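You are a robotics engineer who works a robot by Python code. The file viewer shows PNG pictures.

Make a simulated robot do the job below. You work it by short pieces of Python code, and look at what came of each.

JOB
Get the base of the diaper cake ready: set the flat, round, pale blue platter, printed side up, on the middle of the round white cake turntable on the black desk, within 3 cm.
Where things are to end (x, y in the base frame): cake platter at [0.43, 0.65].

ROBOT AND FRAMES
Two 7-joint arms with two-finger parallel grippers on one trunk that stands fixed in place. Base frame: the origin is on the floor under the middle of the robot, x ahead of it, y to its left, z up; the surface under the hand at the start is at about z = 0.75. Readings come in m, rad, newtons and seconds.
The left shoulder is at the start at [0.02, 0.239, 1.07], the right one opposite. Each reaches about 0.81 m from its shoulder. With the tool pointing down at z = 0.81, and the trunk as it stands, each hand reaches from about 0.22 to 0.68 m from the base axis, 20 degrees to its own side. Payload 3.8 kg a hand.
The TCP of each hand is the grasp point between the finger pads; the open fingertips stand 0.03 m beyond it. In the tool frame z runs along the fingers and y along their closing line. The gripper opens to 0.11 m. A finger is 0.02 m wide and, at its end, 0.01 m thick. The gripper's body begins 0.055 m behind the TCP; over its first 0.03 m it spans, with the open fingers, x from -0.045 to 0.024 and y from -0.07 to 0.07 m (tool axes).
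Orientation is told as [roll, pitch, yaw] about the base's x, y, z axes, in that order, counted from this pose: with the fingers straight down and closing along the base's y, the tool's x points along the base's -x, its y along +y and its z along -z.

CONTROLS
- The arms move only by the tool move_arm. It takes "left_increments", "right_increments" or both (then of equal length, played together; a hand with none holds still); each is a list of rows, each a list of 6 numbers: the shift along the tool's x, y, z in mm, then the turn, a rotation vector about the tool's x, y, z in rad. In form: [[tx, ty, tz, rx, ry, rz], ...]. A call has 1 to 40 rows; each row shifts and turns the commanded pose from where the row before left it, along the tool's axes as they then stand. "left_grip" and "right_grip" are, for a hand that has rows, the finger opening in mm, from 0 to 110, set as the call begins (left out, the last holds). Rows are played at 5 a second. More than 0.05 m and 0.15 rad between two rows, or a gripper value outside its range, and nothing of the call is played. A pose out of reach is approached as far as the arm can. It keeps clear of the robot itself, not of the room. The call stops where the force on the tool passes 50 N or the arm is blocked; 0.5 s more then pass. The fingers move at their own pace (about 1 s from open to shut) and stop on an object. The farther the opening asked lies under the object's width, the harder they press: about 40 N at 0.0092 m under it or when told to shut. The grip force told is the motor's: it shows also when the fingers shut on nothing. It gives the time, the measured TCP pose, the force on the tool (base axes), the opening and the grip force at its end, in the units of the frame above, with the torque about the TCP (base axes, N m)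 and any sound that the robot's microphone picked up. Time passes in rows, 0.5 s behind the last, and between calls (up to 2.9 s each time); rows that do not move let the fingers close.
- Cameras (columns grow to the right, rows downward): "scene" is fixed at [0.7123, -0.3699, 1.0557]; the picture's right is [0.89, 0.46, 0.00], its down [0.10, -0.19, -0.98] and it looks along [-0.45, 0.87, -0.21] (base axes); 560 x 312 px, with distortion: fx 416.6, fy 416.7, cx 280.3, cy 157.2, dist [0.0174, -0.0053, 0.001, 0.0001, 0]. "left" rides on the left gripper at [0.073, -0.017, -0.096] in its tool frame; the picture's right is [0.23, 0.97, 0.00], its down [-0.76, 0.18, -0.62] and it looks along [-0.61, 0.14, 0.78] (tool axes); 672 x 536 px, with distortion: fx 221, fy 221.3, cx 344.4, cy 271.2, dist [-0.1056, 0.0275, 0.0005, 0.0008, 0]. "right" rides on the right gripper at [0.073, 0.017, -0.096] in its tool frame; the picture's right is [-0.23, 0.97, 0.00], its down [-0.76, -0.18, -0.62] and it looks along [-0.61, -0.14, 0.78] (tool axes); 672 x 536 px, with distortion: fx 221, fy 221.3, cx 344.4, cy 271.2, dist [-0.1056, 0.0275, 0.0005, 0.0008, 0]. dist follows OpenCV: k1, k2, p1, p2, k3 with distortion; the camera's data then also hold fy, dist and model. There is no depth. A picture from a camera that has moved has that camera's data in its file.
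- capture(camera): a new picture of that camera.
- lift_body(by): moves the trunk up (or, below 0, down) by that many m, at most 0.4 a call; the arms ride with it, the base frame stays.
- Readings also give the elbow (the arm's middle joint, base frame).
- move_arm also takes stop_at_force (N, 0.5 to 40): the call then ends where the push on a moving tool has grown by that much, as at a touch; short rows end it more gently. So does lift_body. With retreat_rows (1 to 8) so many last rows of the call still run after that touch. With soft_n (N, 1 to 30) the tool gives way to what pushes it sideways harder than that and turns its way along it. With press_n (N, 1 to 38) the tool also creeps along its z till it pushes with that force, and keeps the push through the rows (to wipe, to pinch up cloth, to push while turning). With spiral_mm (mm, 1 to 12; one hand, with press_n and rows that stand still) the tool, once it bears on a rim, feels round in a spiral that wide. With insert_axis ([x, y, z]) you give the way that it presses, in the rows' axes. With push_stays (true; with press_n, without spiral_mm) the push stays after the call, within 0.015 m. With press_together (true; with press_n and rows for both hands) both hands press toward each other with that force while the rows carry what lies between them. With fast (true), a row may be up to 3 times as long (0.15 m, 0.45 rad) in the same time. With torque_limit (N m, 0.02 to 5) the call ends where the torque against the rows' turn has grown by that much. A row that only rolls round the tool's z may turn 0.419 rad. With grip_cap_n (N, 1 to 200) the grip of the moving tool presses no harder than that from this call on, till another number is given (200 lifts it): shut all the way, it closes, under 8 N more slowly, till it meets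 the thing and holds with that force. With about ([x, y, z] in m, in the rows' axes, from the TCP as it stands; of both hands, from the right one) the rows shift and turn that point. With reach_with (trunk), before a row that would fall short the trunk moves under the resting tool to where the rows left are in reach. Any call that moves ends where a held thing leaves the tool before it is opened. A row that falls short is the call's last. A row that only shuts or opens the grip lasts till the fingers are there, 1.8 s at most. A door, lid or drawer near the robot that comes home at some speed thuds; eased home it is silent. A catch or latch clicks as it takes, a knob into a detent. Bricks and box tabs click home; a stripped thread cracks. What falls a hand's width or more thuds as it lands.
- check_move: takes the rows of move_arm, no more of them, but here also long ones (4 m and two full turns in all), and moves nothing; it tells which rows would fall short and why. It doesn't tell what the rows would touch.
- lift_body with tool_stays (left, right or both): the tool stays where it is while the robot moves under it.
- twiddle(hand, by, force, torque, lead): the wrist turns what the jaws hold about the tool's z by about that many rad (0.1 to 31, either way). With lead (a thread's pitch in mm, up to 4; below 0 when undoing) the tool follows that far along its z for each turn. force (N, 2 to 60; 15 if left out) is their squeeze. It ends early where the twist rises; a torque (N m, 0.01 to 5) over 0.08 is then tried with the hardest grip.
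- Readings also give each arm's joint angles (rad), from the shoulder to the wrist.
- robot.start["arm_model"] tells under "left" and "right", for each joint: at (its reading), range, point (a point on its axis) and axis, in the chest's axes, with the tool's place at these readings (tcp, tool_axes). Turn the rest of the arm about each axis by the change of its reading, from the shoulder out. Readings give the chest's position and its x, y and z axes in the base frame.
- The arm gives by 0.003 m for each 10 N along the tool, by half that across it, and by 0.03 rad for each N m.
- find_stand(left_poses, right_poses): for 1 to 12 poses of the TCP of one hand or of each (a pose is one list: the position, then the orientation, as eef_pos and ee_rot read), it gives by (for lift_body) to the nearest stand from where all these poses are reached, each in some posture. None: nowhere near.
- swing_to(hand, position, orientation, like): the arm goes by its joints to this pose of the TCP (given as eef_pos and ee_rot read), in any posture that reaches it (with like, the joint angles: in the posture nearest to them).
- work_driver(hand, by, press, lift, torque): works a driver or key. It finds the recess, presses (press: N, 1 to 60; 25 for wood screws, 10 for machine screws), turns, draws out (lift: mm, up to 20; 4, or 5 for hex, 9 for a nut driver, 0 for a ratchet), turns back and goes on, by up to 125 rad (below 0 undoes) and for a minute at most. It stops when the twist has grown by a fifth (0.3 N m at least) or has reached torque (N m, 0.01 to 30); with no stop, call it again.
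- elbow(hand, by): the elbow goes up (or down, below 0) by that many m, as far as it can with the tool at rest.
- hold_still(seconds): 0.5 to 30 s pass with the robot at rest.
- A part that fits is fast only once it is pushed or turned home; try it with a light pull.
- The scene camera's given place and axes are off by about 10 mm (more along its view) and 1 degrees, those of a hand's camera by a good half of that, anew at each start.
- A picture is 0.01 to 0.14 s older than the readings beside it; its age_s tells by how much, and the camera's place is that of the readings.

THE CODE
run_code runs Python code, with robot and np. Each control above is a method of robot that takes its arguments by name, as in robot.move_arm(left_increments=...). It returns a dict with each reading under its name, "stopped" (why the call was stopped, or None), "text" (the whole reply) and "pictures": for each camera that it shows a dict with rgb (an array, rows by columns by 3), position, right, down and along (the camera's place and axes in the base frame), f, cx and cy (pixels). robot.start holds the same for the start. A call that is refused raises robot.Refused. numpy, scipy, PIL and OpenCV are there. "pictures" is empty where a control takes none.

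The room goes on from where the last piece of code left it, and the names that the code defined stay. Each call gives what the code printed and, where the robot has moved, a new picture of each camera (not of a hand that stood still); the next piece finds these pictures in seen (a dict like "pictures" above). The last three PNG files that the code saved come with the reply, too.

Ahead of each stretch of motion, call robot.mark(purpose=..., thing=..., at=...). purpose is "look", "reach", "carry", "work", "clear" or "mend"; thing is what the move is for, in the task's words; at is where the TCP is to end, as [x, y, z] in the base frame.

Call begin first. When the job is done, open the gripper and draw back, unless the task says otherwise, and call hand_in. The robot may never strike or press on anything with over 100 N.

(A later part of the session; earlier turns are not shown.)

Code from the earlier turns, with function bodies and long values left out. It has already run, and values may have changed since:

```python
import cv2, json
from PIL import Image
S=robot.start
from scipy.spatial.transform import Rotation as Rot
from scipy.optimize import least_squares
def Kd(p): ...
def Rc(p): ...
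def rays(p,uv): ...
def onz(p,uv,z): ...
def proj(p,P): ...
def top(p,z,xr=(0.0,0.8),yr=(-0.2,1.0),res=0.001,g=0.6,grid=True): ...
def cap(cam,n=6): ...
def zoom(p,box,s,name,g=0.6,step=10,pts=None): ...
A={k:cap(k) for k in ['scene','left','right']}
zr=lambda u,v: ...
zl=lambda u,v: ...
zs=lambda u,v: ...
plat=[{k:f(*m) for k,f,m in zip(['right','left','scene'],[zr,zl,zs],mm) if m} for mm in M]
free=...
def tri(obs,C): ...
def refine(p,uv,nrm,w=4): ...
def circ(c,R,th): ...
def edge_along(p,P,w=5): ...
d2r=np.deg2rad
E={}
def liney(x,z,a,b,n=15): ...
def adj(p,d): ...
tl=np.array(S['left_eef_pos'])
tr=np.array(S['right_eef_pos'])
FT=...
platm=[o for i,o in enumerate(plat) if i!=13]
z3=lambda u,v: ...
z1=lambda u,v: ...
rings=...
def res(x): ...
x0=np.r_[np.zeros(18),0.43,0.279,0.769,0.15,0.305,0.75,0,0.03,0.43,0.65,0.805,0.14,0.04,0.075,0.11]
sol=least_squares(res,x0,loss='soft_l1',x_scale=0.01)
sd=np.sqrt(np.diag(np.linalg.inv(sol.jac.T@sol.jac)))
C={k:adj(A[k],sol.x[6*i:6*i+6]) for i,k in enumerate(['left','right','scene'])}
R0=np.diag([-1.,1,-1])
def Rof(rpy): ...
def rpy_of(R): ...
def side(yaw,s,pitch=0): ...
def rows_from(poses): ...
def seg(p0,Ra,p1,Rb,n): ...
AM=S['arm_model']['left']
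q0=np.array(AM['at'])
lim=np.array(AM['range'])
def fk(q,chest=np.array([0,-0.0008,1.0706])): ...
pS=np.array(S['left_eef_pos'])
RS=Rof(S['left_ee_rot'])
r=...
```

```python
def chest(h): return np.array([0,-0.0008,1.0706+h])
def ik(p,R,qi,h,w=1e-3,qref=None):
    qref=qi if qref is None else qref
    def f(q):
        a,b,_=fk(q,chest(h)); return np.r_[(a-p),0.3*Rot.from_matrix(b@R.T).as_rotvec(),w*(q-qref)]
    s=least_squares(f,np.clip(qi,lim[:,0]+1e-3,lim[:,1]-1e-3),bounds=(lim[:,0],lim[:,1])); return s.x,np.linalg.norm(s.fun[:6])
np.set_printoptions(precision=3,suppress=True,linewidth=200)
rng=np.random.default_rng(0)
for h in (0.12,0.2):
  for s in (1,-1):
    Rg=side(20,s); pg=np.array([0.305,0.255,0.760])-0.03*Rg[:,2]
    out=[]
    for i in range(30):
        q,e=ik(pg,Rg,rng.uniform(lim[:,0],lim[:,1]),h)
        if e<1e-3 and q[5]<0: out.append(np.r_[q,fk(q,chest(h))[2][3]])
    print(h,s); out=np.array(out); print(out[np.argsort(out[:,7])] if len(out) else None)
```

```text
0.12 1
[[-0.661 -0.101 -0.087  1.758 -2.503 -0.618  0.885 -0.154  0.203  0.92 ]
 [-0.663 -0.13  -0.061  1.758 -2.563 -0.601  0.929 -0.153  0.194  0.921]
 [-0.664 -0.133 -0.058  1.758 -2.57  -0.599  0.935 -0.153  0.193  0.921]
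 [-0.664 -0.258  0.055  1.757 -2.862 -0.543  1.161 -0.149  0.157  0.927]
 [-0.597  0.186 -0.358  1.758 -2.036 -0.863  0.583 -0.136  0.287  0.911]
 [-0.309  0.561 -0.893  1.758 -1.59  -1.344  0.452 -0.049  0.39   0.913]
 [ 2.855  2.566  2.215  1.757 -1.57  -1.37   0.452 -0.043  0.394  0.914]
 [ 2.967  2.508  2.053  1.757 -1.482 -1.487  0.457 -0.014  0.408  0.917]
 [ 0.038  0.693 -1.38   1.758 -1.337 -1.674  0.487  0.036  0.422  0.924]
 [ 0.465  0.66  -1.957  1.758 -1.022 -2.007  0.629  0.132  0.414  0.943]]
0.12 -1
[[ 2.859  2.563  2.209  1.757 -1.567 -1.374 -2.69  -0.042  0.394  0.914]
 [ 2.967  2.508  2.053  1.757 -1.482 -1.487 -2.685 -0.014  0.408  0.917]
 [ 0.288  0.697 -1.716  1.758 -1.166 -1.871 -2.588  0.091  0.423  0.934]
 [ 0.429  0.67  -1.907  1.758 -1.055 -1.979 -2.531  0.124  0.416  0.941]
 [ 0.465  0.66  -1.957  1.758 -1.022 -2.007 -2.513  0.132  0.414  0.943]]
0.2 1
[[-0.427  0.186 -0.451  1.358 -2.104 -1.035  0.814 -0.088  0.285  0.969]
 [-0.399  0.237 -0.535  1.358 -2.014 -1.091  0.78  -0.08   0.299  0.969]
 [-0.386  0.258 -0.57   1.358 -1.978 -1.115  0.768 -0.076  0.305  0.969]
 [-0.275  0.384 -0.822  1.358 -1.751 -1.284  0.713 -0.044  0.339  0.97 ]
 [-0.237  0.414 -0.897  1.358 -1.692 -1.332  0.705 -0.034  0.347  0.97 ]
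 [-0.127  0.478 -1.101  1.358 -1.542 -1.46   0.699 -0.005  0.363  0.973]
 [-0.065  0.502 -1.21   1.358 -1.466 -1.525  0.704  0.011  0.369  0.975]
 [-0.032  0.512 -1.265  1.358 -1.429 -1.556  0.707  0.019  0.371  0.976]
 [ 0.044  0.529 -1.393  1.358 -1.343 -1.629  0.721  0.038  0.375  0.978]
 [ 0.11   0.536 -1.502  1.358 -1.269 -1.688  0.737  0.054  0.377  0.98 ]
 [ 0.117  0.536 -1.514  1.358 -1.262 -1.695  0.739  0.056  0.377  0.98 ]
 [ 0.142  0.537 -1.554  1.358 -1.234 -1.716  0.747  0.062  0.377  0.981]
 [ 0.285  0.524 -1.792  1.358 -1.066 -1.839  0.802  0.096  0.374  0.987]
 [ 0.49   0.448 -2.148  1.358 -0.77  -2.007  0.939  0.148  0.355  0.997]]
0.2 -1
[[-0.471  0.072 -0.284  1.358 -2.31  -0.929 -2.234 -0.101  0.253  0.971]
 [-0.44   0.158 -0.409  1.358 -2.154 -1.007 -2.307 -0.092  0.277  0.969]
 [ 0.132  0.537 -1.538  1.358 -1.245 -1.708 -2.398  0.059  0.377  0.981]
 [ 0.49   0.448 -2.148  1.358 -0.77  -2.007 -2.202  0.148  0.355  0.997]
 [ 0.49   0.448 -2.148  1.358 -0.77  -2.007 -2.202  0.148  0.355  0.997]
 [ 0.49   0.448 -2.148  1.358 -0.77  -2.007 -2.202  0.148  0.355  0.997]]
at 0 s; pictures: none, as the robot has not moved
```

```python
H=0.17
for yaw in (25,30,35):
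    Rg=side(yaw,-1); tip=np.array([0.304,0.262,0.760]); pg=tip-0.03*Rg[:,2]; pp=pg-0.045*Rg[:,2]
    r=robot.find_stand(left_poses=[[*map(float,p-[0,0,H]),*map(float,rpy_of(Rg))] for p in [pp,pg,pg+[0,0,0.1],pg+[0,0.1,0.1],pg+[-0.015,0.365,0.1],pg+[-0.015,0.365,0.063]]]); print(yaw,r['text'])
    r=robot.find_stand(left_poses=[[*map(float,p),*map(float,rpy_of(Rg))] for p in [pp,pg,pg+[0,0,0.1],pg+[0,0.1,0.1],pg+[-0.015,0.365,0.1],pg+[-0.015,0.365,0.063]]]); print(yaw,r['text'])
Rg=side(30,-1); pg=tip-0.03*Rg[:,2]; pp=pg-0.045*Rg[:,2]
qa,e=ik(pS,RS,q0,H); print(qa,e)
for ref in ([-0.1,0.5,-1.15,1.5,1.64,1.5,0.7],[-0.1,0.5,-1.15,1.5,-1.5,-1.5,-2.4]):
    qb,e=ik(pp,Rg,np.array(ref),H); print(qb,e)
    for t in np.linspace(0,1,9):
        p,R,pts=fk(qa+(qb-qa)*t,chest(H)); print(p,R[:,2],R[:,0],pts[3],pts[5])
    q=qb
    for p in [pg,pg+[0,0,0.1],pg+[0,0.12,0.1],pg+[0,0.24,0.1],pg+[-0.015,0.365,0.1],pg+[-0.015,0.365,0.063]]:
        q,e=ik(p,Rg,q,H); print('  ',q,round(e,4),fk(q,chest(H))[2][3])
# column radius from scene silhouette
for uv in [(45,195),(43,225),(52,245),(62,275)]:
    r=rays(C['scene'],[uv])[0];o=C['scene']['position'];t=-(o[:2]@r[:2])/(r[:2]@r[:2]);X=o+t*r;print(X,np.hypot(*X[:2]))
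print(proj(C['scene'],A['left']['position']))
```

```text
25 by: -0.1
25 by: 0.1
30 by: 0.0
30 by: 0.1
35 by: 0.0
35 by: 0.1
[ 1.161  1.405 -1.232  2.307  1.477 -1.567  0.891] 4.533183733472842e-06
[-0.184  0.43  -1.118  1.492  1.643  1.661  0.546] 1.005066166875067e-06
[0.308 0.339 1.023] [-0.     0.001 -1.   ] [-1. -0.  0.] [0.098 0.551 1.217] [0.308 0.339 1.213]
[0.346 0.256 0.98 ] [ 0.08  -0.359 -0.93 ] [-0.996 -0.003 -0.085] [0.125 0.539 1.185] [0.331 0.325 1.156]
[0.377 0.184 0.952] [ 0.193 -0.646 -0.738] [-0.981 -0.119 -0.152] [0.14  0.523 1.144] [0.34  0.307 1.092]
[0.404 0.134 0.932] [ 0.365 -0.797 -0.481] [-0.931 -0.326 -0.166] [0.143 0.502 1.099] [0.334 0.285 1.023]
[0.423 0.113 0.91 ] [ 0.586 -0.776 -0.234] [-0.809 -0.577 -0.115] [0.132 0.477 1.054] [0.312 0.26  0.955]
[0.427 0.121 0.878] [ 0.81  -0.584 -0.06 ] [-0.586 -0.81  -0.023] [0.108 0.449 1.012] [0.273 0.232 0.89 ]
[0.403 0.151 0.836] [ 0.965 -0.261  0.014] [-0.261 -0.963  0.06 ] [0.073 0.418 0.977] [0.219 0.2   0.833]
[0.34  0.19  0.792] [0.992 0.127 0.014] [ 0.126 -0.989  0.078] [0.028 0.384 0.952] [0.152 0.166 0.789]
[0.239 0.225 0.76 ] [ 0.866  0.5   -0.   ] [ 0.5   -0.866  0.   ] [-0.023  0.348  0.939] [0.075 0.13  0.76 ]
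   [-0.125  0.464 -1.079  1.485  1.7    1.59   0.553] 0.0 [-0.004  0.359  0.941]
   [-0.174  0.612 -1.052  1.934  1.723  1.636  0.256] 0.0 [-0.014  0.402  0.963]
   [-0.249  0.926 -0.947  1.967  1.868  1.575  0.51 ] 0.0 [-0.016  0.481  1.03 ]
   [-0.311  1.181 -0.883  1.849  1.983  1.49   0.84 ] 0.0 [-0.006  0.528  1.098]
   [-0.364  1.331 -0.879  1.581  2.007  1.38   1.225] 0.0 [0.003 0.546 1.142]
   [-0.302  1.203 -0.898  1.424  1.932  1.329  1.255] 0.0 [-0.003  0.531  1.104]
[-0.184  0.43  -1.12   1.492 -1.498 -1.663 -2.596] 1.1756773987957296e-06
[0.308 0.339 1.023] [-0.     0.001 -1.   ] [-1. -0.  0.] [0.098 0.551 1.217] [0.308 0.339 1.213]
[0.354 0.362 0.971] [ 0.122  0.195 -0.973] [-0.897  0.441 -0.024] [0.125 0.539 1.185] [0.331 0.325 1.156]
[0.386 0.376 0.921] [ 0.242  0.367 -0.898] [-0.623  0.769  0.147] [0.14  0.523 1.144] [0.34  0.307 1.092]
[0.403 0.382 0.874] [ 0.359  0.507 -0.783] [-0.252  0.861  0.442] [0.143 0.502 1.099] [0.334 0.285 1.023]
[0.402 0.375 0.833] [ 0.473  0.607 -0.639] [0.122 0.673 0.73 ] [0.132 0.477 1.054] [0.312 0.26  0.955]
[0.384 0.357 0.799] [ 0.583  0.659 -0.476] [0.418 0.26  0.871] [0.108 0.449 1.012] [0.273 0.232 0.89 ]
[0.35  0.325 0.775] [ 0.687  0.658 -0.308] [ 0.579 -0.241  0.779] [0.073 0.418 0.977] [0.219 0.2   0.833]
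[0.301 0.281 0.761] [ 0.784  0.604 -0.146] [ 0.594 -0.661  0.458] [0.028 0.384 0.952] [0.152 0.166 0.789]
[0.239 0.225 0.76 ] [0.866 0.5   0.   ] [ 0.5   -0.866  0.   ] [-0.023  0.348  0.939] [0.075 0.13  0.76 ]
   [-0.125  0.465 -1.08   1.485 -1.44  -1.592 -2.589] 0.0 [-0.003  0.359  0.941]
   [-0.173  0.612 -1.053  1.934 -1.418 -1.637 -2.886] 0.0 [-0.013  0.402  0.964]
   [-0.248  0.927 -0.948  1.967 -1.274 -1.577 -2.631] 0.0 [-0.016  0.481  1.03 ]
   [-0.31   1.182 -0.885  1.849 -1.158 -1.491 -2.302] 0.0 [-0.006  0.528  1.098]
   [-0.363  1.332 -0.881  1.582 -1.134 -1.381 -1.916] 0.0 [0.003 0.546 1.142]
   [-0.301  1.204 -0.9    1.424 -1.209 -1.33  -1.886] 0.0 [-0.003  0.531  1.104]
[0.031 0.05  0.832] 0.058751278142216715
[0.026 0.043 0.777] 0.05008879338115101
[0.032 0.051 0.737] 0.06009563892232249
[0.038 0.059 0.675] 0.07023742072691985
[[225.948  32.372]]
at 0 s; pictures: scene
```

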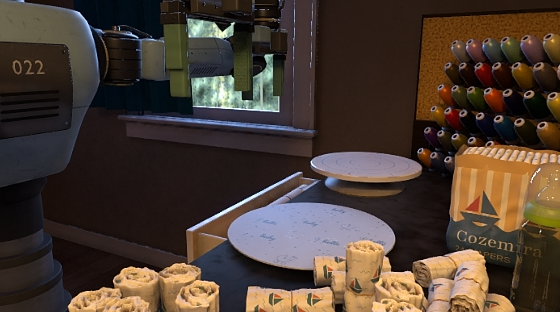

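```python
robot.mark(purpose="reach",thing="pale blue platter",at=[float(v) for v in pg])
r=robot.lift_body(by=0.17,tool_stays='left'); print(r['text']); last=r
def cur(r): return np.array(r['left_eef_pos']),Rof(r['left_ee_rot'])
def bez(P,t):
    P=[np.array(p,float) for p in P]
    while len(P)>1: P=[a+(b-a)*t for a,b in zip(P[:-1],P[1:])]
    return P[0]
sm=lambda t:np.clip(t,0,1)**2*(3-2*np.clip(t,0,1))
def sim(poses,q,h,ev=2):
    for i,(p,R) in enumerate(poses):
        q,e=ik(p,R,q,h)
        if i%ev==0 or i==len(poses)-1: print(i,p,R[:,2],q,round(e,4),fk(q,chest(h))[2][3])
    return q
p1,R1=cur(last)
rv=Rot.from_matrix(R1.T@Rg).as_rotvec(); print(np.linalg.norm(rv))
N=28
app=[(bez([p1,p1+[0.01,-0.03,-0.10],pp+[0.01,0.0,0.13],pp],sm(t)*0.6+0.4*t),R1@Rot.from_rotvec(rv*(0.5*sm(t/0.85)+0.5*min(t/0.85,1))).as_matrix()) for t in np.linspace(0,1,N+1)]
rest=[(p,Rg) for p in [pg,pg+[0,0,0.03],pg+[0,0.03,0.09],pg+[0,0.12,0.1],pg+[0,0.24,0.1],pg+[-0.015,0.365,0.1],pg+[-0.015,0.365,0.063]]]
sim(app+rest,np.array(last['left_joint angles']),last['chest position'][2]-1.0706)
print(robot.check_move(left_increments=rows_from(app+rest))['text'])
```

```text
t: 3.2
left_eef_pos: [0.3078, 0.3386, 1.0229]
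left_ee_rot: [0.001, 0.0, 0.0]
left_ft_force: [-0.3, -0.3, -1.0]
left_moment: [-0.03, 0.0, -0.01]
left_finger_gap: 0.11
left_grasp_force: 0.2
left_joint angles: [1.145, 1.403, -1.211, 2.309, 1.478, -1.573, 0.894]
left_elbow: [0.1007, 0.548, 1.2133]
right_eef_pos: [0.4214, 0.0268, 1.2242]
right_ee_rot: [0.0, 0.0, 0.001]
right_ft_force: [-0.6, 0.1, 0.4]
right_moment: [-0.05, 0.0, -0.05]
right_finger_gap: 0.1101
right_grasp_force: 0.1
right_joint angles: [1.752, 0.089, -1.251, 1.405, -1.438, 1.927, -1.772]
right_elbow: [0.335, -0.2347, 1.3062]
trunk travel left (down, up): [-0.337, 0.233]
chest position: [-0.0002, -0.0003, 1.2398]
chest axes: [[1.0, 0.0, 0.0001], [0.0, 1.0, 0.0], [-0.0001, 0.0, 1.0]]
2.41923645122249
0 [0.308 0.339 1.023] [ 0.     0.001 -1.   ] [ 1.144  1.404 -1.212  2.308  1.477 -1.571  0.891] 0.0 [0.098 0.551 1.216]
2 [0.309 0.335 1.012] [ 0.084 -0.043 -0.996] [ 1.105  1.455 -1.229  2.349  1.41  -1.435  0.974] 0.0 [0.082 0.555 1.22 ]
4 [0.309 0.329 0.997] [ 0.2   -0.09  -0.976] [ 1.05   1.517 -1.267  2.406  1.286 -1.25   1.114] 0.0 [0.064 0.558 1.225]
6 [0.307 0.321 0.98 ] [ 0.342 -0.127 -0.931] [ 0.978  1.571 -1.334  2.473  1.055 -1.047  1.348] 0.0 [0.048 0.56  1.23 ]
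8 [0.304 0.311 0.962] [ 0.496 -0.142 -0.857] [ 0.929  1.587 -1.473  2.513  0.672 -0.879  1.709] 0.0054 [0.041 0.561 1.228]
10 [0.298 0.298 0.943] [ 0.647 -0.125 -0.752] [ 1.105  1.536 -1.892  2.513  0.1   -0.838  2.236] 0.0141 [0.051 0.559 1.214]
12 [0.29  0.284 0.923] [ 0.778 -0.073 -0.624] [ 1.248  1.367 -2.317  2.513 -0.444 -1.108  2.793] 0.008 [0.096 0.549 1.193]
14 [0.281 0.27  0.903] [ 0.875  0.012 -0.484] [ 0.816  1.217 -2.064  2.458 -0.714 -1.41   3.002] 0.0 [0.11  0.531 1.136]
16 [0.271 0.257 0.882] [ 0.931  0.118 -0.345] [ 0.078  1.067 -1.378  2.323 -0.986 -1.431  3.002] 0.0 [0.04  0.506 1.06 ]
18 [0.262 0.246 0.86 ] [ 0.947  0.233 -0.221] [-0.562  0.633 -0.657  2.158 -1.367 -1.07   3.002] 0.0 [-0.104  0.414  0.998]
20 [0.254 0.236 0.837] [ 0.932  0.343 -0.119] [-0.689  0.233 -0.417  2.091 -1.571 -0.837  3.002] 0.0355 [-0.16   0.301  0.978]
22 [0.248 0.23  0.815] [ 0.899  0.437 -0.045] [-0.634  0.167 -0.459  2.05  -1.571 -0.952  3.002] 0.074 [-0.148  0.279  0.966]
24 [0.243 0.226 0.793] [0.866 0.5   0.   ] [-0.613  0.098 -0.444  2.018 -1.571 -0.979  3.002] 0.104 [-0.144  0.257  0.961]
26 [0.24  0.225 0.774] [0.866 0.5   0.   ] [-0.622  0.056 -0.402  1.985 -1.571 -0.92   3.002] 0.1141 [-0.146  0.245  0.962]
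28 [0.239 0.225 0.76 ] [0.866 0.5   0.   ] [-0.63   0.019 -0.359  1.96  -1.571 -0.861  3.002] 0.1214 [-0.148  0.234  0.963]
30 [0.278 0.247 0.79 ] [ 0.866  0.5   -0.   ] [-0.609 -0.075 -0.198  1.99  -1.571 -0.665  3.002] 0.0951 [-0.14   0.208  0.96 ]
32 [0.278 0.367 0.86 ] [ 0.866  0.5   -0.   ] [-0.572 -0.401  0.447  1.97  -0.232  0.287  1.732] 0.0001 [-0.121  0.124  0.972]
34 [0.263 0.612 0.86 ] [ 0.866  0.5   -0.   ] [-0.522  0.239  0.667  1.585 -0.007  0.292  2.066] 0.0 [-0.114  0.332  0.96 ]
35 [0.263 0.612 0.823] [ 0.866  0.5   -0.   ] [-0.46   0.234  0.647  1.427 -0.022  0.404  2.039] 0.0 [-0.096  0.33   0.952]
left hand would fall short: row 8, 9, 10, 11, 12, 13, 14, 15, 16, 17, 18, 19, 20, 21, 22, 23, 24, 25, 26, 27, 28, 29, 30, 31, 32, 33, 34, 35 (row 8: joint 4 at its end (1 is at the shoulder); short by 0.008 m and 0.087 rad; another posture of the arm reaches the last pose; with reach_with the robot looks for a place from which the rows are in reach)
at 3 s; pictures: scene, right
```

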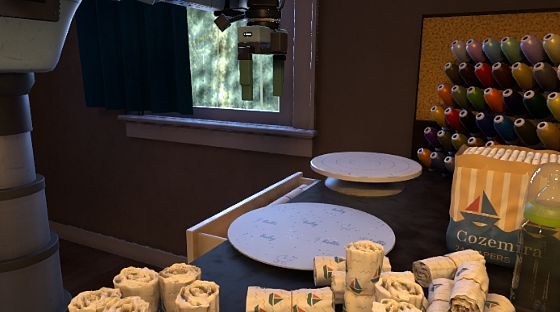

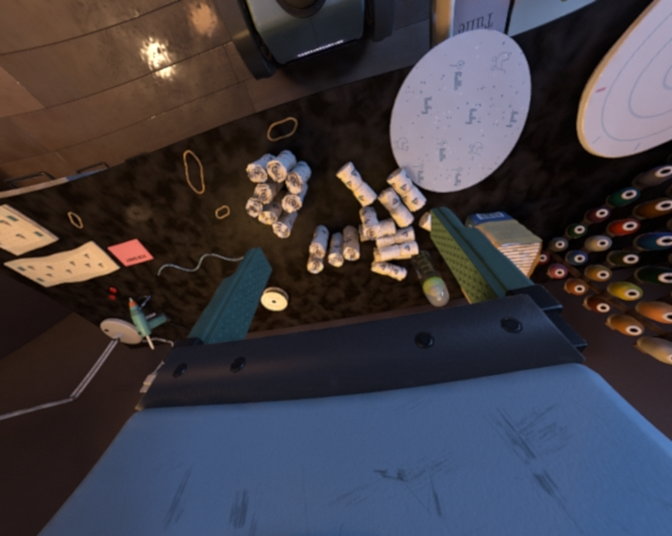

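```python
B={k:cap(k) for k in ['scene','right']}
dS=sol.x[12:18]; Cs=adj(B['scene'],dS)
box=[p1+R1@np.array([x,y,z]) for x in (-0.045,0.024) for y in(-0.07,0.07) for z in np.linspace(-0.085,-0.055,8)]
zoom(B['scene'],(200,0,310,110),9,'z1.png',g=0.5,pts=proj(Cs,box))
h=last['chest position'][2]-1.0706
qa=np.array(last['left_joint angles'])
qb,e=ik(pp,Rg,np.array([-0.1,0.5,-1.15,1.5,1.64,1.5,0.7]),h)
qm,e=ik(pp+[0.0,0,0.15],Rg,qb,h); print(qm,qb)
N=30
off=p1-fk(qa,chest(h))[0]
app=[]
for t in np.linspace(0,1,N+1):
    u=0.5*sm(t)+0.5*t
    p,R,pts=fk(bez([qa,qm,qb],u),chest(h)); app.append((p+off*(1-u),Rot.from_matrix(R).as_matrix()))
app[0]=(p1,R1); app[-1]=(pp,Rg)
rows=np.array(rows_from(app)); print(np.linalg.norm(rows[:,:3],axis=1).max(),np.linalg.norm(rows[:,3:],axis=1).max())
sim(app+rest,qa,h)
print(robot.check_move(left_increments=rows_from(app+rest))['text'])
```

```text
[-0.252  0.611 -1.099  2.135  1.614  1.709  0.091] [-0.185  0.431 -1.118  1.496  1.643  1.662  0.544]
36.65259709360722 0.17425877415816723
0 [0.308 0.339 1.023] [ 0.     0.001 -1.   ] [ 1.144  1.404 -1.212  2.308  1.477 -1.571  0.891] 0.0 [0.098 0.551 1.216]
2 [0.32  0.28  0.996] [ 0.044 -0.234 -0.971] [ 1.062  1.345 -1.233  2.293  1.49  -1.309  0.83 ] 0.0 [0.112 0.546 1.2  ]
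4 [0.328 0.21  0.977] [ 0.091 -0.509 -0.856] [ 0.951  1.27  -1.248  2.272  1.508 -0.985  0.757] 0.0 [0.125 0.538 1.176]
6 [0.335 0.143 0.972] [ 0.166 -0.751 -0.639] [ 0.814  1.186 -1.251  2.244  1.528 -0.625  0.677] 0.0 [0.133 0.526 1.146]
8 [0.345 0.096 0.977] [ 0.3   -0.884 -0.357] [ 0.658  1.094 -1.238  2.208  1.55  -0.252  0.595] 0.0 [0.133 0.512 1.109]
10 [0.359 0.077 0.982] [ 0.493 -0.865 -0.091] [ 0.493  0.999 -1.213  2.164  1.548  0.11   0.543] 0.0 [0.123 0.494 1.07 ]
12 [0.371 0.085 0.973] [ 0.703 -0.706  0.087] [ 0.325  0.901 -1.174  2.111  1.57   0.442  0.472] 0.0 [0.102 0.474 1.033]
14 [0.373 0.11  0.95 ] [ 0.873 -0.462  0.158] [ 0.17   0.806 -1.133  2.051  1.578  0.735  0.424] 0.0 [0.073 0.452 1.003]
16 [0.36  0.141 0.917] [ 0.969 -0.197  0.149] [ 0.034  0.715 -1.094  1.983  1.579  0.982  0.393] 0.0 [0.043 0.43  0.98 ]
18 [0.337 0.169 0.881] [0.994 0.039 0.104] [-0.076  0.633 -1.059  1.91   1.577  1.18   0.381] 0.0 [0.013 0.408 0.964]
20 [0.309 0.191 0.849] [0.973 0.223 0.059] [-0.16   0.563 -1.032  1.833  1.571  1.332  0.385] 0.0 [-0.011  0.389  0.955]
22 [0.282 0.205 0.823] [0.936 0.352 0.028] [-0.217  0.505 -1.013  1.756  1.565  1.442  0.403] 0.0 [-0.028  0.372  0.949]
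24 [0.262 0.214 0.801] [0.901 0.433 0.011] [-0.25   0.461 -1.001  1.679  1.56   1.513  0.433] 0.0 [-0.039  0.359  0.945]
26 [0.248 0.22  0.784] [0.879 0.477 0.004] [-0.265  0.428 -0.995  1.608  1.557  1.554  0.469] 0.0 [-0.044  0.349  0.943]
28 [0.241 0.223 0.771] [0.868 0.496 0.001] [-0.267  0.406 -0.993  1.546  1.555  1.571  0.507] 0.0 [-0.045  0.342  0.94 ]
30 [0.239 0.225 0.76 ] [ 0.866  0.5   -0.   ] [-0.262  0.391 -0.994  1.496  1.555  1.575  0.541] 0.0 [-0.044  0.338  0.939]
32 [0.278 0.247 0.79 ] [ 0.866  0.5   -0.   ] [-0.229  0.471 -0.942  1.636  1.627  1.511  0.449] 0.0 [-0.031  0.363  0.945]
34 [0.278 0.367 0.86 ] [ 0.866  0.5   -0.   ] [-0.365  0.867 -0.786  1.97   1.81   1.479  0.482] 0.0 [-0.041  0.47   1.022]
36 [0.263 0.612 0.86 ] [ 0.866  0.5   -0.   ] [-0.522  1.293 -0.666  1.585  1.958  1.325  1.2  ] 0.0 [-0.013  0.543  1.136]
37 [0.263 0.612 0.823] [ 0.866  0.5   -0.   ] [-0.427  1.161 -0.703  1.427  1.864  1.264  1.231] 0.0 [-0.02   0.526  1.097]
every row is in reach
at 3 s; pictures: scene, z1.png
```

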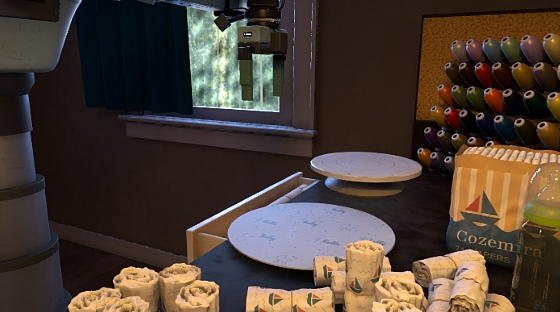

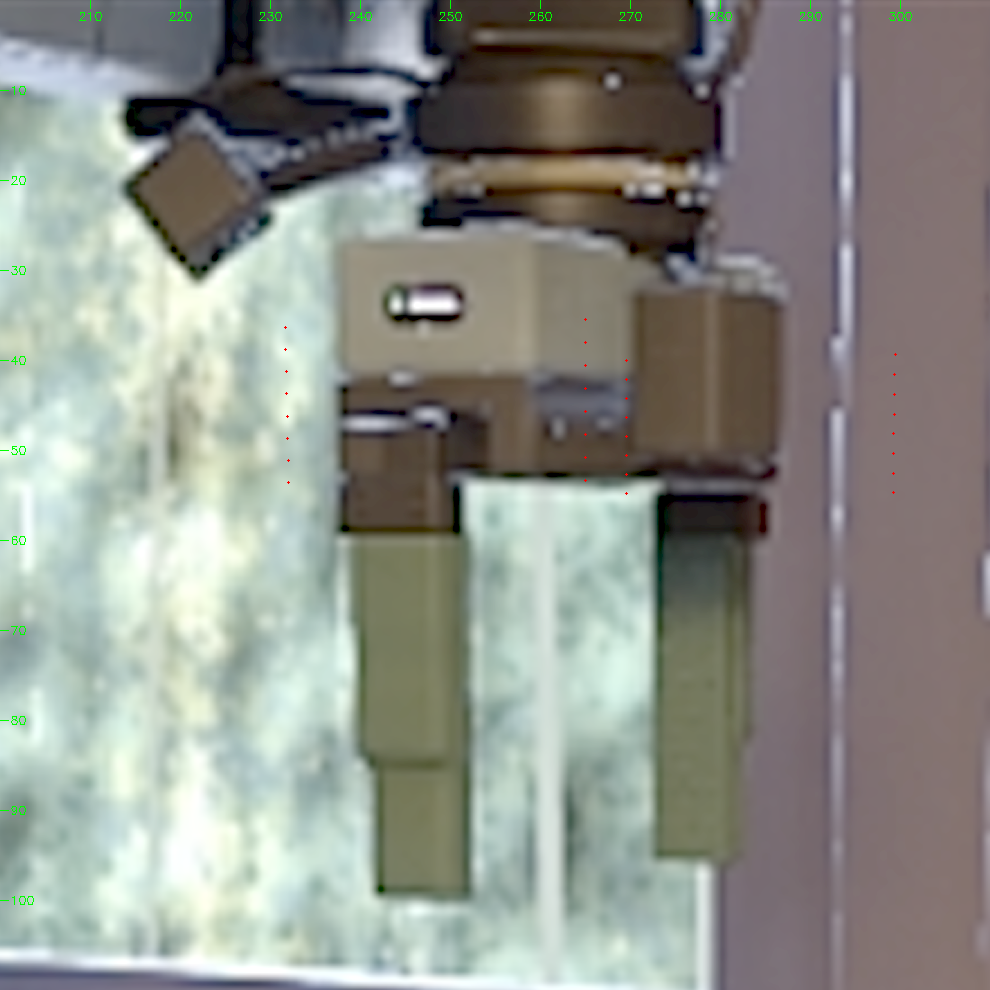

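```python
Rg=side(20,-1); tip=np.array([0.305,0.267,0.760]); pg=tip-0.03*Rg[:,2]; pp=pg-0.04*Rg[:,2]
rest=[(p,Rg) for p in [pg,pg+[0,0,0.03],pg+[0,0.03,0.09],pg+[0,0.12,0.1],pg+[0,0.24,0.1],pg+[-0.015,0.365,0.1],pg+[-0.015,0.365,0.063]]]
qb,e=ik(pp,Rg,np.array([-0.1,0.5,-1.15,1.5,1.64,1.5,0.7]),h); print(qb,pp)
N=32; app=[]; Q=[]
for t in np.linspace(0,1,N+1):
    u=0.4*sm(t)+0.6*t
    pd=bez([p1,p1+[0.035,-0.08,-0.05],pp+[0.0,-0.005,0.10],pp],u)
    qr=bez([qa,qm,qb],u)
    wo=0.3*sm((u-0.6)/0.35)**2
    def f(q):
        a,b,_=fk(q,chest(h)); return np.r_[(a+off*(1-u)-pd),wo*Rot.from_matrix(b@Rg.T).as_rotvec(),0.01*(q-qr)*np.array([1,1,1,1.5,2,3,2])]
    q=least_squares(f,qr).x; Q.append(q)
    app.append((pd,Rot.from_matrix(fk(q,chest(h))[1]).as_matrix()))
app[0]=(p1,R1); app[-1]=(pp,Rg)
rows=np.array(rows_from(app)); print(np.linalg.norm(rows[:,:3],axis=1),np.linalg.norm(rows[:,3:],axis=1))
sim(app+rest,qa,h)
print(robot.check_move(left_increments=rows_from(app+rest))['text'])
```

```text
[-0.183  0.569 -1.17   1.547  1.611  1.559  0.616] [0.239 0.243 0.76 ]
[ 5.933  6.439  6.894  7.316  7.721  8.125  8.538  8.965  9.405  9.852 10.295 10.722 11.118 11.47  11.764 11.988 12.134 12.197 12.172 12.06  11.863 11.585 11.233 10.815 10.339  9.814  9.249  8.649
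  8.022  7.369  6.693  5.991] [0.098 0.1   0.101 0.101 0.1   0.099 0.099 0.099 0.101 0.103 0.106 0.11  0.115 0.122 0.129 0.135 0.139 0.135 0.123 0.109 0.155 0.17  0.046 0.009 0.002 0.001 0.    0.    0.    0.    0.    0.   ]
0 [0.308 0.339 1.023] [ 0.     0.001 -1.   ] [ 1.144  1.404 -1.212  2.308  1.477 -1.571  0.891] 0.0 [0.098 0.551 1.216]
2 [0.311 0.329 1.016] [ 0.103 -0.167 -0.981] [ 1.1    1.504 -1.225  2.328  1.502 -1.308  0.827] 0.0 [0.068 0.558 1.226]
4 [0.314 0.318 1.008] [ 0.214 -0.324 -0.922] [ 1.046  1.595 -1.272  2.345  1.522 -1.014  0.754] 0.0 [0.042 0.561 1.237]
6 [0.315 0.307 0.997] [ 0.326 -0.457 -0.828] [ 0.992  1.66  -1.356  2.355  1.532 -0.706  0.679] 0.0 [0.023 0.562 1.245]
8 [0.314 0.295 0.983] [ 0.438 -0.557 -0.705] [ 0.93   1.69  -1.465  2.355  1.538 -0.385  0.603] 0.0 [0.014 0.562 1.248]
10 [0.31  0.285 0.968] [ 0.553 -0.616 -0.56 ] [ 0.862  1.676 -1.592  2.34   1.601 -0.051  0.474] 0.0 [0.016 0.562 1.242]
12 [0.304 0.275 0.95 ] [ 0.671 -0.622 -0.403] [ 0.767  1.61  -1.702  2.306  1.524  0.303  0.503] 0.0 [0.029 0.561 1.225]
14 [0.296 0.266 0.931] [ 0.791 -0.559 -0.247] [ 0.656  1.489 -1.789  2.255  1.556  0.671  0.452] 0.0 [0.049 0.557 1.192]
16 [0.287 0.259 0.91 ] [ 0.902 -0.417 -0.11 ] [ 0.525  1.322 -1.823  2.186  1.606  1.037  0.425] 0.0 [0.067 0.543 1.143]
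18 [0.277 0.253 0.889] [ 0.977 -0.21  -0.02 ] [ 0.394  1.138 -1.798  2.106  1.67   1.356  0.421] 0.0 [0.076 0.519 1.088]
20 [0.267 0.249 0.867] [ 1.    -0.005  0.017] [ 0.294  0.978 -1.746  2.019  1.73   1.582  0.435] 0.0 [0.074 0.489 1.043]
22 [0.258 0.246 0.845] [0.957 0.29  0.007] [ 0.194  0.794 -1.637  1.928  1.845  1.819  0.467] 0.0 [0.066 0.447 0.997]
24 [0.251 0.244 0.825] [0.94  0.34  0.001] [ 0.166  0.734 -1.623  1.842  1.863  1.857  0.486] 0.0 [0.061 0.432 0.984]
26 [0.245 0.243 0.805] [0.94  0.342 0.   ] [ 0.149  0.698 -1.626  1.76   1.865  1.855  0.535] 0.0 [0.058 0.423 0.977]
28 [0.242 0.242 0.788] [0.94  0.342 0.   ] [ 0.136  0.667 -1.627  1.681  1.869  1.849  0.583] 0.0 [0.055 0.414 0.97 ]
30 [0.24  0.243 0.773] [0.94  0.342 0.   ] [ 0.126  0.638 -1.626  1.609  1.875  1.84   0.627] 0.0 [0.053 0.406 0.965]
32 [0.239 0.243 0.76 ] [ 0.94   0.342 -0.   ] [ 0.12   0.613 -1.624  1.547  1.882  1.83   0.665] 0.0 [0.052 0.399 0.961]
34 [0.277 0.257 0.79 ] [ 0.94   0.342 -0.   ] [ 0.19   0.697 -1.595  1.677  1.921  1.78   0.599] 0.0 [0.069 0.422 0.978]
36 [0.277 0.377 0.86 ] [ 0.94   0.342 -0.   ] [ 0.213  1.116 -1.583  1.961  1.955  1.705  0.717] 0.0 [0.055 0.515 1.075]
38 [0.262 0.622 0.86 ] [ 0.94   0.342 -0.   ] [ 0.189  1.393 -1.6    1.47   1.939  1.447  1.443] 0.0 [0.035 0.55  1.155]
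39 [0.262 0.622 0.823] [ 0.94   0.342 -0.   ] [ 0.176  1.272 -1.605  1.306  1.937  1.449  1.489] 0.0 [0.041 0.537 1.118]
every row is in reach
at 3 s; pictures: scene
```

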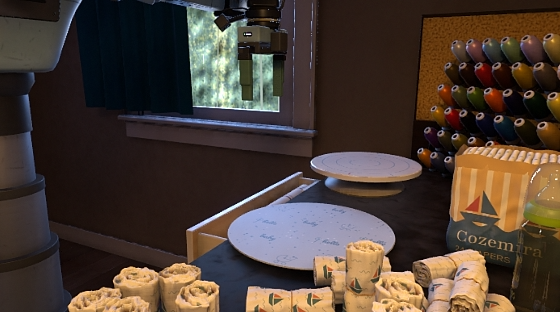

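```python
from scipy.ndimage import gaussian_filter1d
qs=np.array([Rot.from_matrix(R).as_quat() for _,R in app])
for i in range(1,len(qs)):
    if qs[i]@qs[i-1]<0: qs[i]*=-1
pad=np.vstack([2*qs[0]-qs[8:0:-1],qs,np.repeat(qs[-1:],8,0)])
qq=gaussian_filter1d(pad,1.8,axis=0)[8:-8]
app2=[(p,Rot.from_quat(q).as_matrix()) for (p,_),q in zip(app,qq)]; app2[0]=(p1,R1); app2[-1]=(pp,Rg)
rows=np.array(rows_from(app2)); mx=np.linalg.norm(rows[:,3:],axis=1).max()
ck=robot.check_move(left_increments=rows_from(app2+rest))['text']; print(mx,ck)
def show(r): print('stopped',r['stopped']); print('\n'.join(l for l in r['text'].split('\n') if not l.startswith('right') and not l.startswith('chest axes')))
if mx<0.149 and ck.startswith('every'):
    robot.mark(purpose="reach",thing="pale blue platter",at=[float(v) for v in pg])
    last=robot.move_arm(left_increments=rows_from(app2),left_grip=36); show(last); print(pp,rpy_of(Rg))
```

```text
0.13060641697010986 every row is in reach
stopped None
t: 10.2
left_eef_pos: [0.2394, 0.2432, 0.7609]
left_ee_rot: [-1.57, 0.001, 1.916]
left_ft_force: [-0.6, -0.3, 0.6]
left_moment: [0.0, 0.02, 0.01]
left_finger_gap: 0.0361
left_grasp_force: 0.0
left_joint angles: [-0.007, 0.611, -1.433, 1.548, 1.765, 1.717, 0.635]
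left_elbow: [0.0238, 0.398, 0.9602]
left joints allow a turn about the tool's z of: [3.665, -2.269]
trunk travel left (down, up): [-0.337, 0.233]
chest position: [-0.0003, -0.0003, 1.2403]
[0.239 0.243 0.76 ] [-1.571  0.     1.92 ]
at 10 s; pictures: scene, left
```

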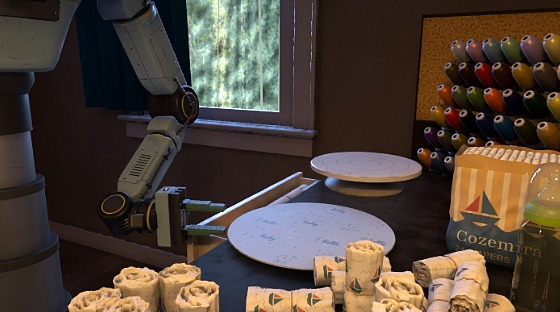

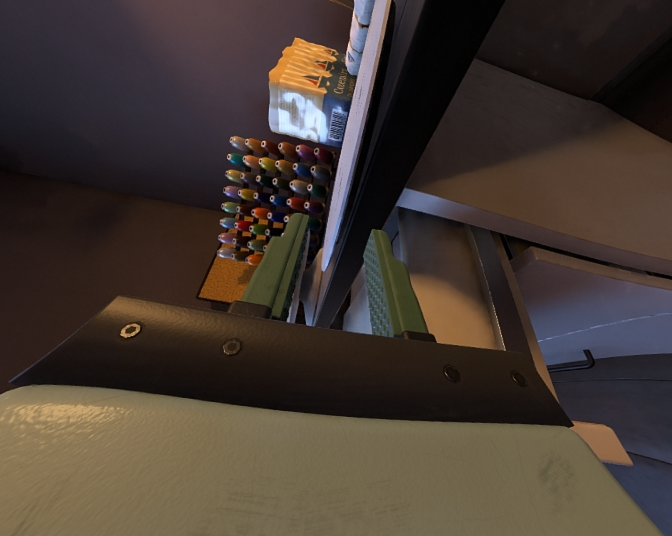

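```python
# camera correction in tool frame
dLt=np.r_[RS.T@sol.x[0:3],RS.T@sol.x[3:6]]
def adjL(p,R): return adj(p,np.r_[R@dLt[:3],R@dLt[3:]])
def virt(p,target,f,W,H,name,g=0.5,pts=None):
    a=np.array(target)-p['position'];a/=np.linalg.norm(a); r=np.cross(a,[0,0,1]);r/=np.linalg.norm(r); d=np.cross(a,r)
    U,V=np.meshgrid(np.arange(W)-W/2,np.arange(H)-H/2)
    D=a+U[...,None]/f*r+V[...,None]/f*d
    uv=proj(p,p['position']+D.reshape(-1,3)).astype(np.float32)
    im=cv2.remap(p['rgb'],uv[:,0].reshape(H,W),uv[:,1].reshape(H,W),cv2.INTER_CUBIC); im=((im/255.)**g*255).astype(np.uint8).copy()
    v=dict(position=p['position'],right=r,down=d,along=a,f=f,fy=f,cx=W/2,cy=H/2,dist=np.zeros(5),rgb=im.copy())
    if pts is not None:
        for u_,v_ in proj(v,pts):
            if abs(u_)<5000 and abs(v_)<5000: cv2.circle(im,(int(round(u_)),int(round(v_))),1,(255,0,0),-1)
    Image.fromarray(im).save(name); return v
p2,R2=cur(last)
L1raw=cap('left'); L1=adjL(L1raw,R2); S1=adj(cap('scene'),dS); Rr1=cap('right')
th=d2r(np.arange(0,360,4))
ftips=lambda p,R,g:np.array([p+R@np.array([sx*0.01,sy*g/2,0.03]) for sx in(-1,1) for sy in(-1,1)])
mp=np.vstack([circ((0.4379,0.2843,0.7623),0.1516,th),liney(0.3118,0.7491,0.05,0.5,40),ftips(p2,R2,0.0361)])
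V1=virt(L1,[0.33,0.25,0.76],800,1500,700,'z1.png',pts=mp)
zoom(S1,(90,160,280,280),8,'z2.png',g=0.5,pts=proj(S1,mp))
zoom(Rr1,(340,0,560,200),5,'z3.png',g=0.6)
print(L1['position'])
```

```text
[0.177 0.152 0.772]
at 10 s; pictures: z1.png, z2.png, z3.png
```

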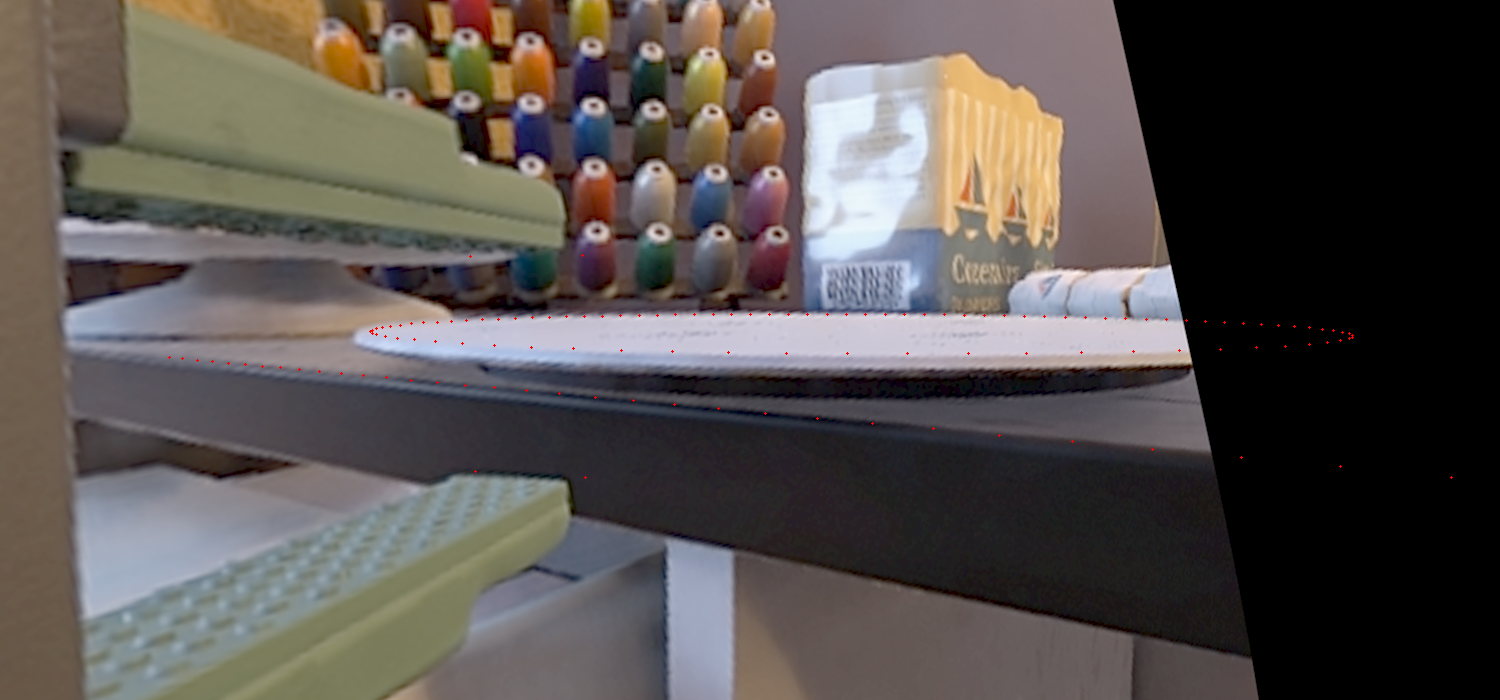

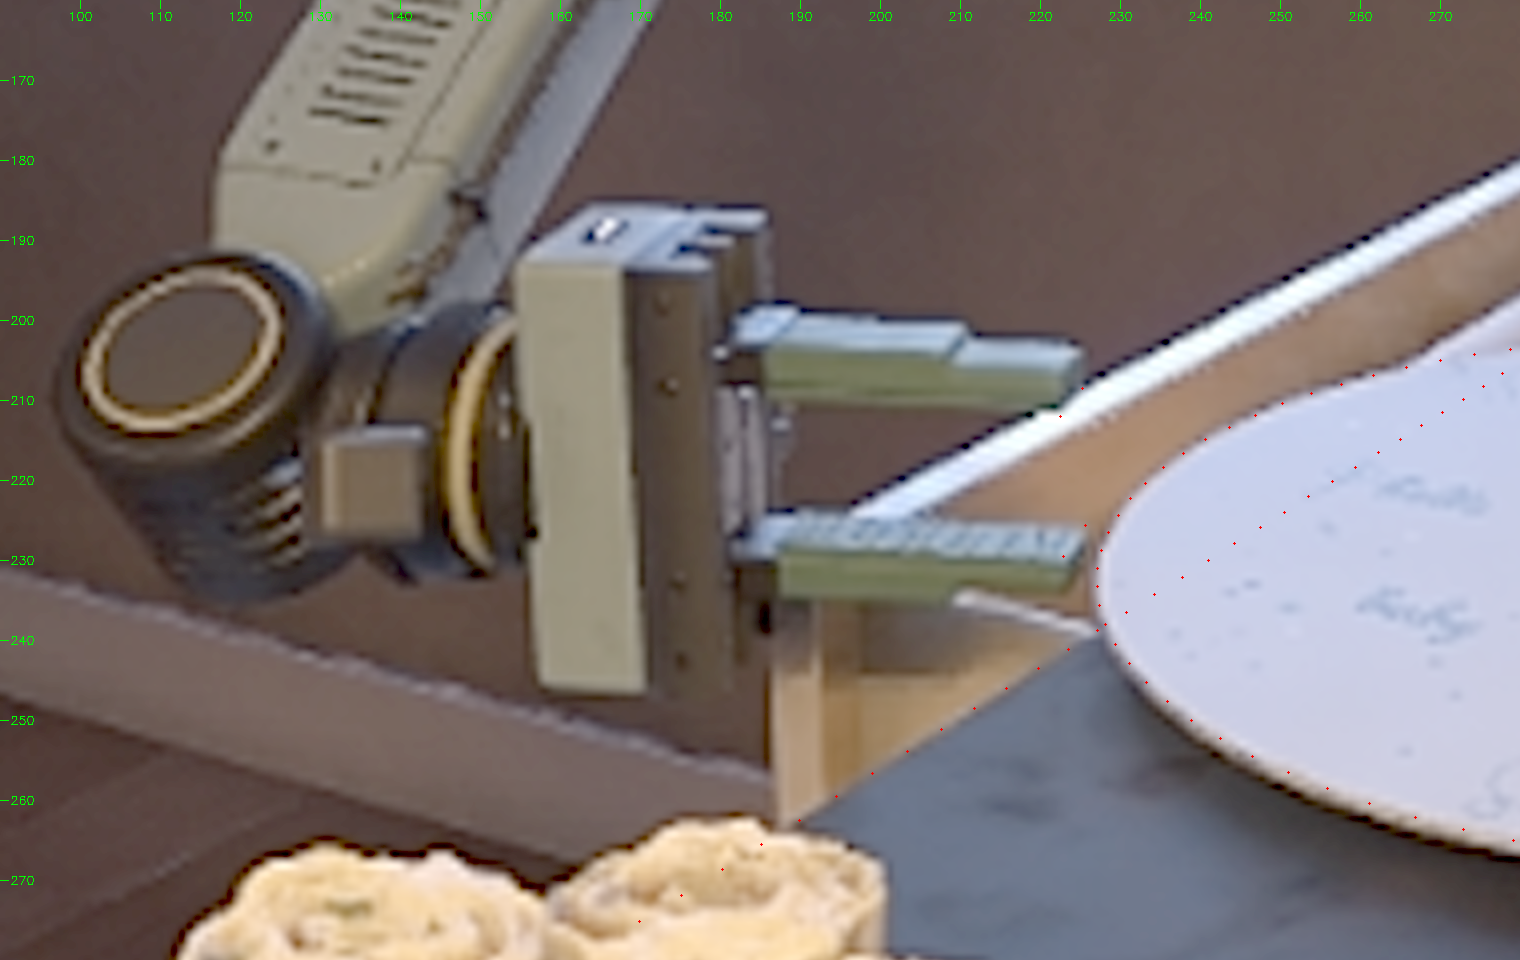

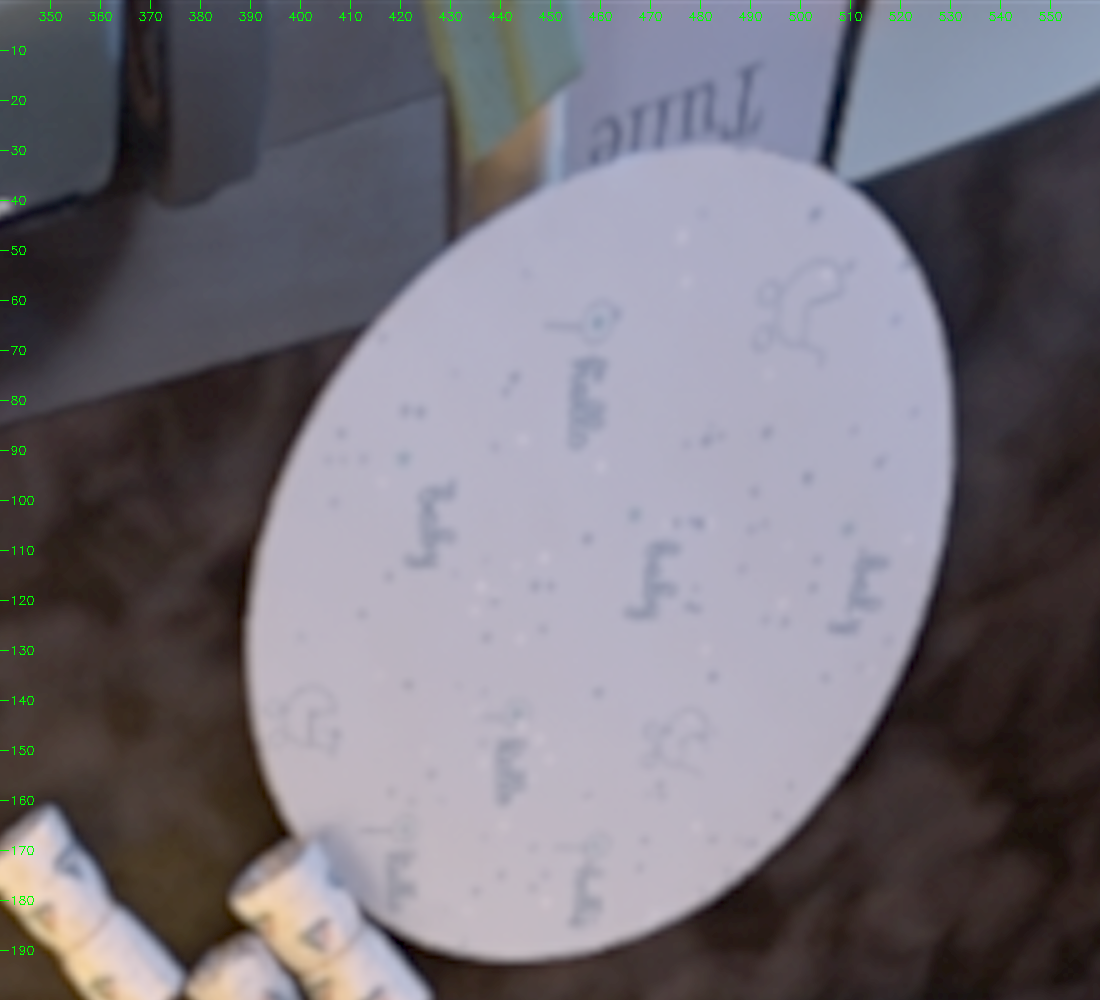

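```python
robot.mark(purpose="reach",thing="pale blue platter",at=[float(v) for v in pg])
last=robot.move_arm(left_increments=[[0,0,8,0,0,0]]*5,stop_at_force=5); show(last)
if last['stopped'] is None:
    last=robot.move_arm(left_increments=[[0]*6],left_grip=0); show(last)
p3,R3=cur(last)
L2=adjL(cap('left',3),R3)
mp=np.vstack([circ((0.4379,0.2843,0.7623),0.1516,th),liney(0.3118,0.7491,0.05,0.5,40),ftips(p3,R3,last['left_finger_gap'])])
V2=virt(L2,[0.33,0.27,0.76],700,1500,600,'z1.png',pts=mp)
Rr2=cap('right',3); zoom(Rr2,(340,0,560,200),5,'z3.png',g=0.6)
```

```text
stopped None
t: 12.2
left_eef_pos: [0.2769, 0.2574, 0.7601]
left_ee_rot: [-1.57, -0.001, 1.916]
left_ft_force: [0.1, 0.7, 0.9]
left_moment: [-0.04, -0.03, 0.01]
left_finger_gap: 0.0361
left_grasp_force: 0.0
left_joint angles: [0.038, 0.628, -1.391, 1.531, 1.805, 1.642, 0.648]
left_elbow: [0.0364, 0.4057, 0.9632]
left joints allow a turn about the tool's z of: [3.84, -2.269]
trunk travel left (down, up): [-0.337, 0.233]
chest position: [-0.0003, -0.0003, 1.2403]
stopped None
t: 13.0
left_eef_pos: [0.2769, 0.2574, 0.7598]
left_ee_rot: [-1.57, -0.001, 1.916]
left_ft_force: [0.3, 0.3, 0.4]
left_mean force: [0.1, -0.07, -0.17]
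left_moment: [-0.03, 0.03, -0.02]
left_finger_gap: 0.0033
left_grasp_force: 40.4
left_joint angles: [0.038, 0.628, -1.391, 1.531, 1.805, 1.641, 0.648]
left_elbow: [0.0364, 0.4057, 0.9632]
left joints allow a turn about the tool's z of: [3.84, -2.269]
trunk travel left (down, up): [-0.337, 0.233]
chest position: [-0.0003, -0.0003, 1.2403]
at 13 s; pictures: scene, left, z1.png, z3.png
```

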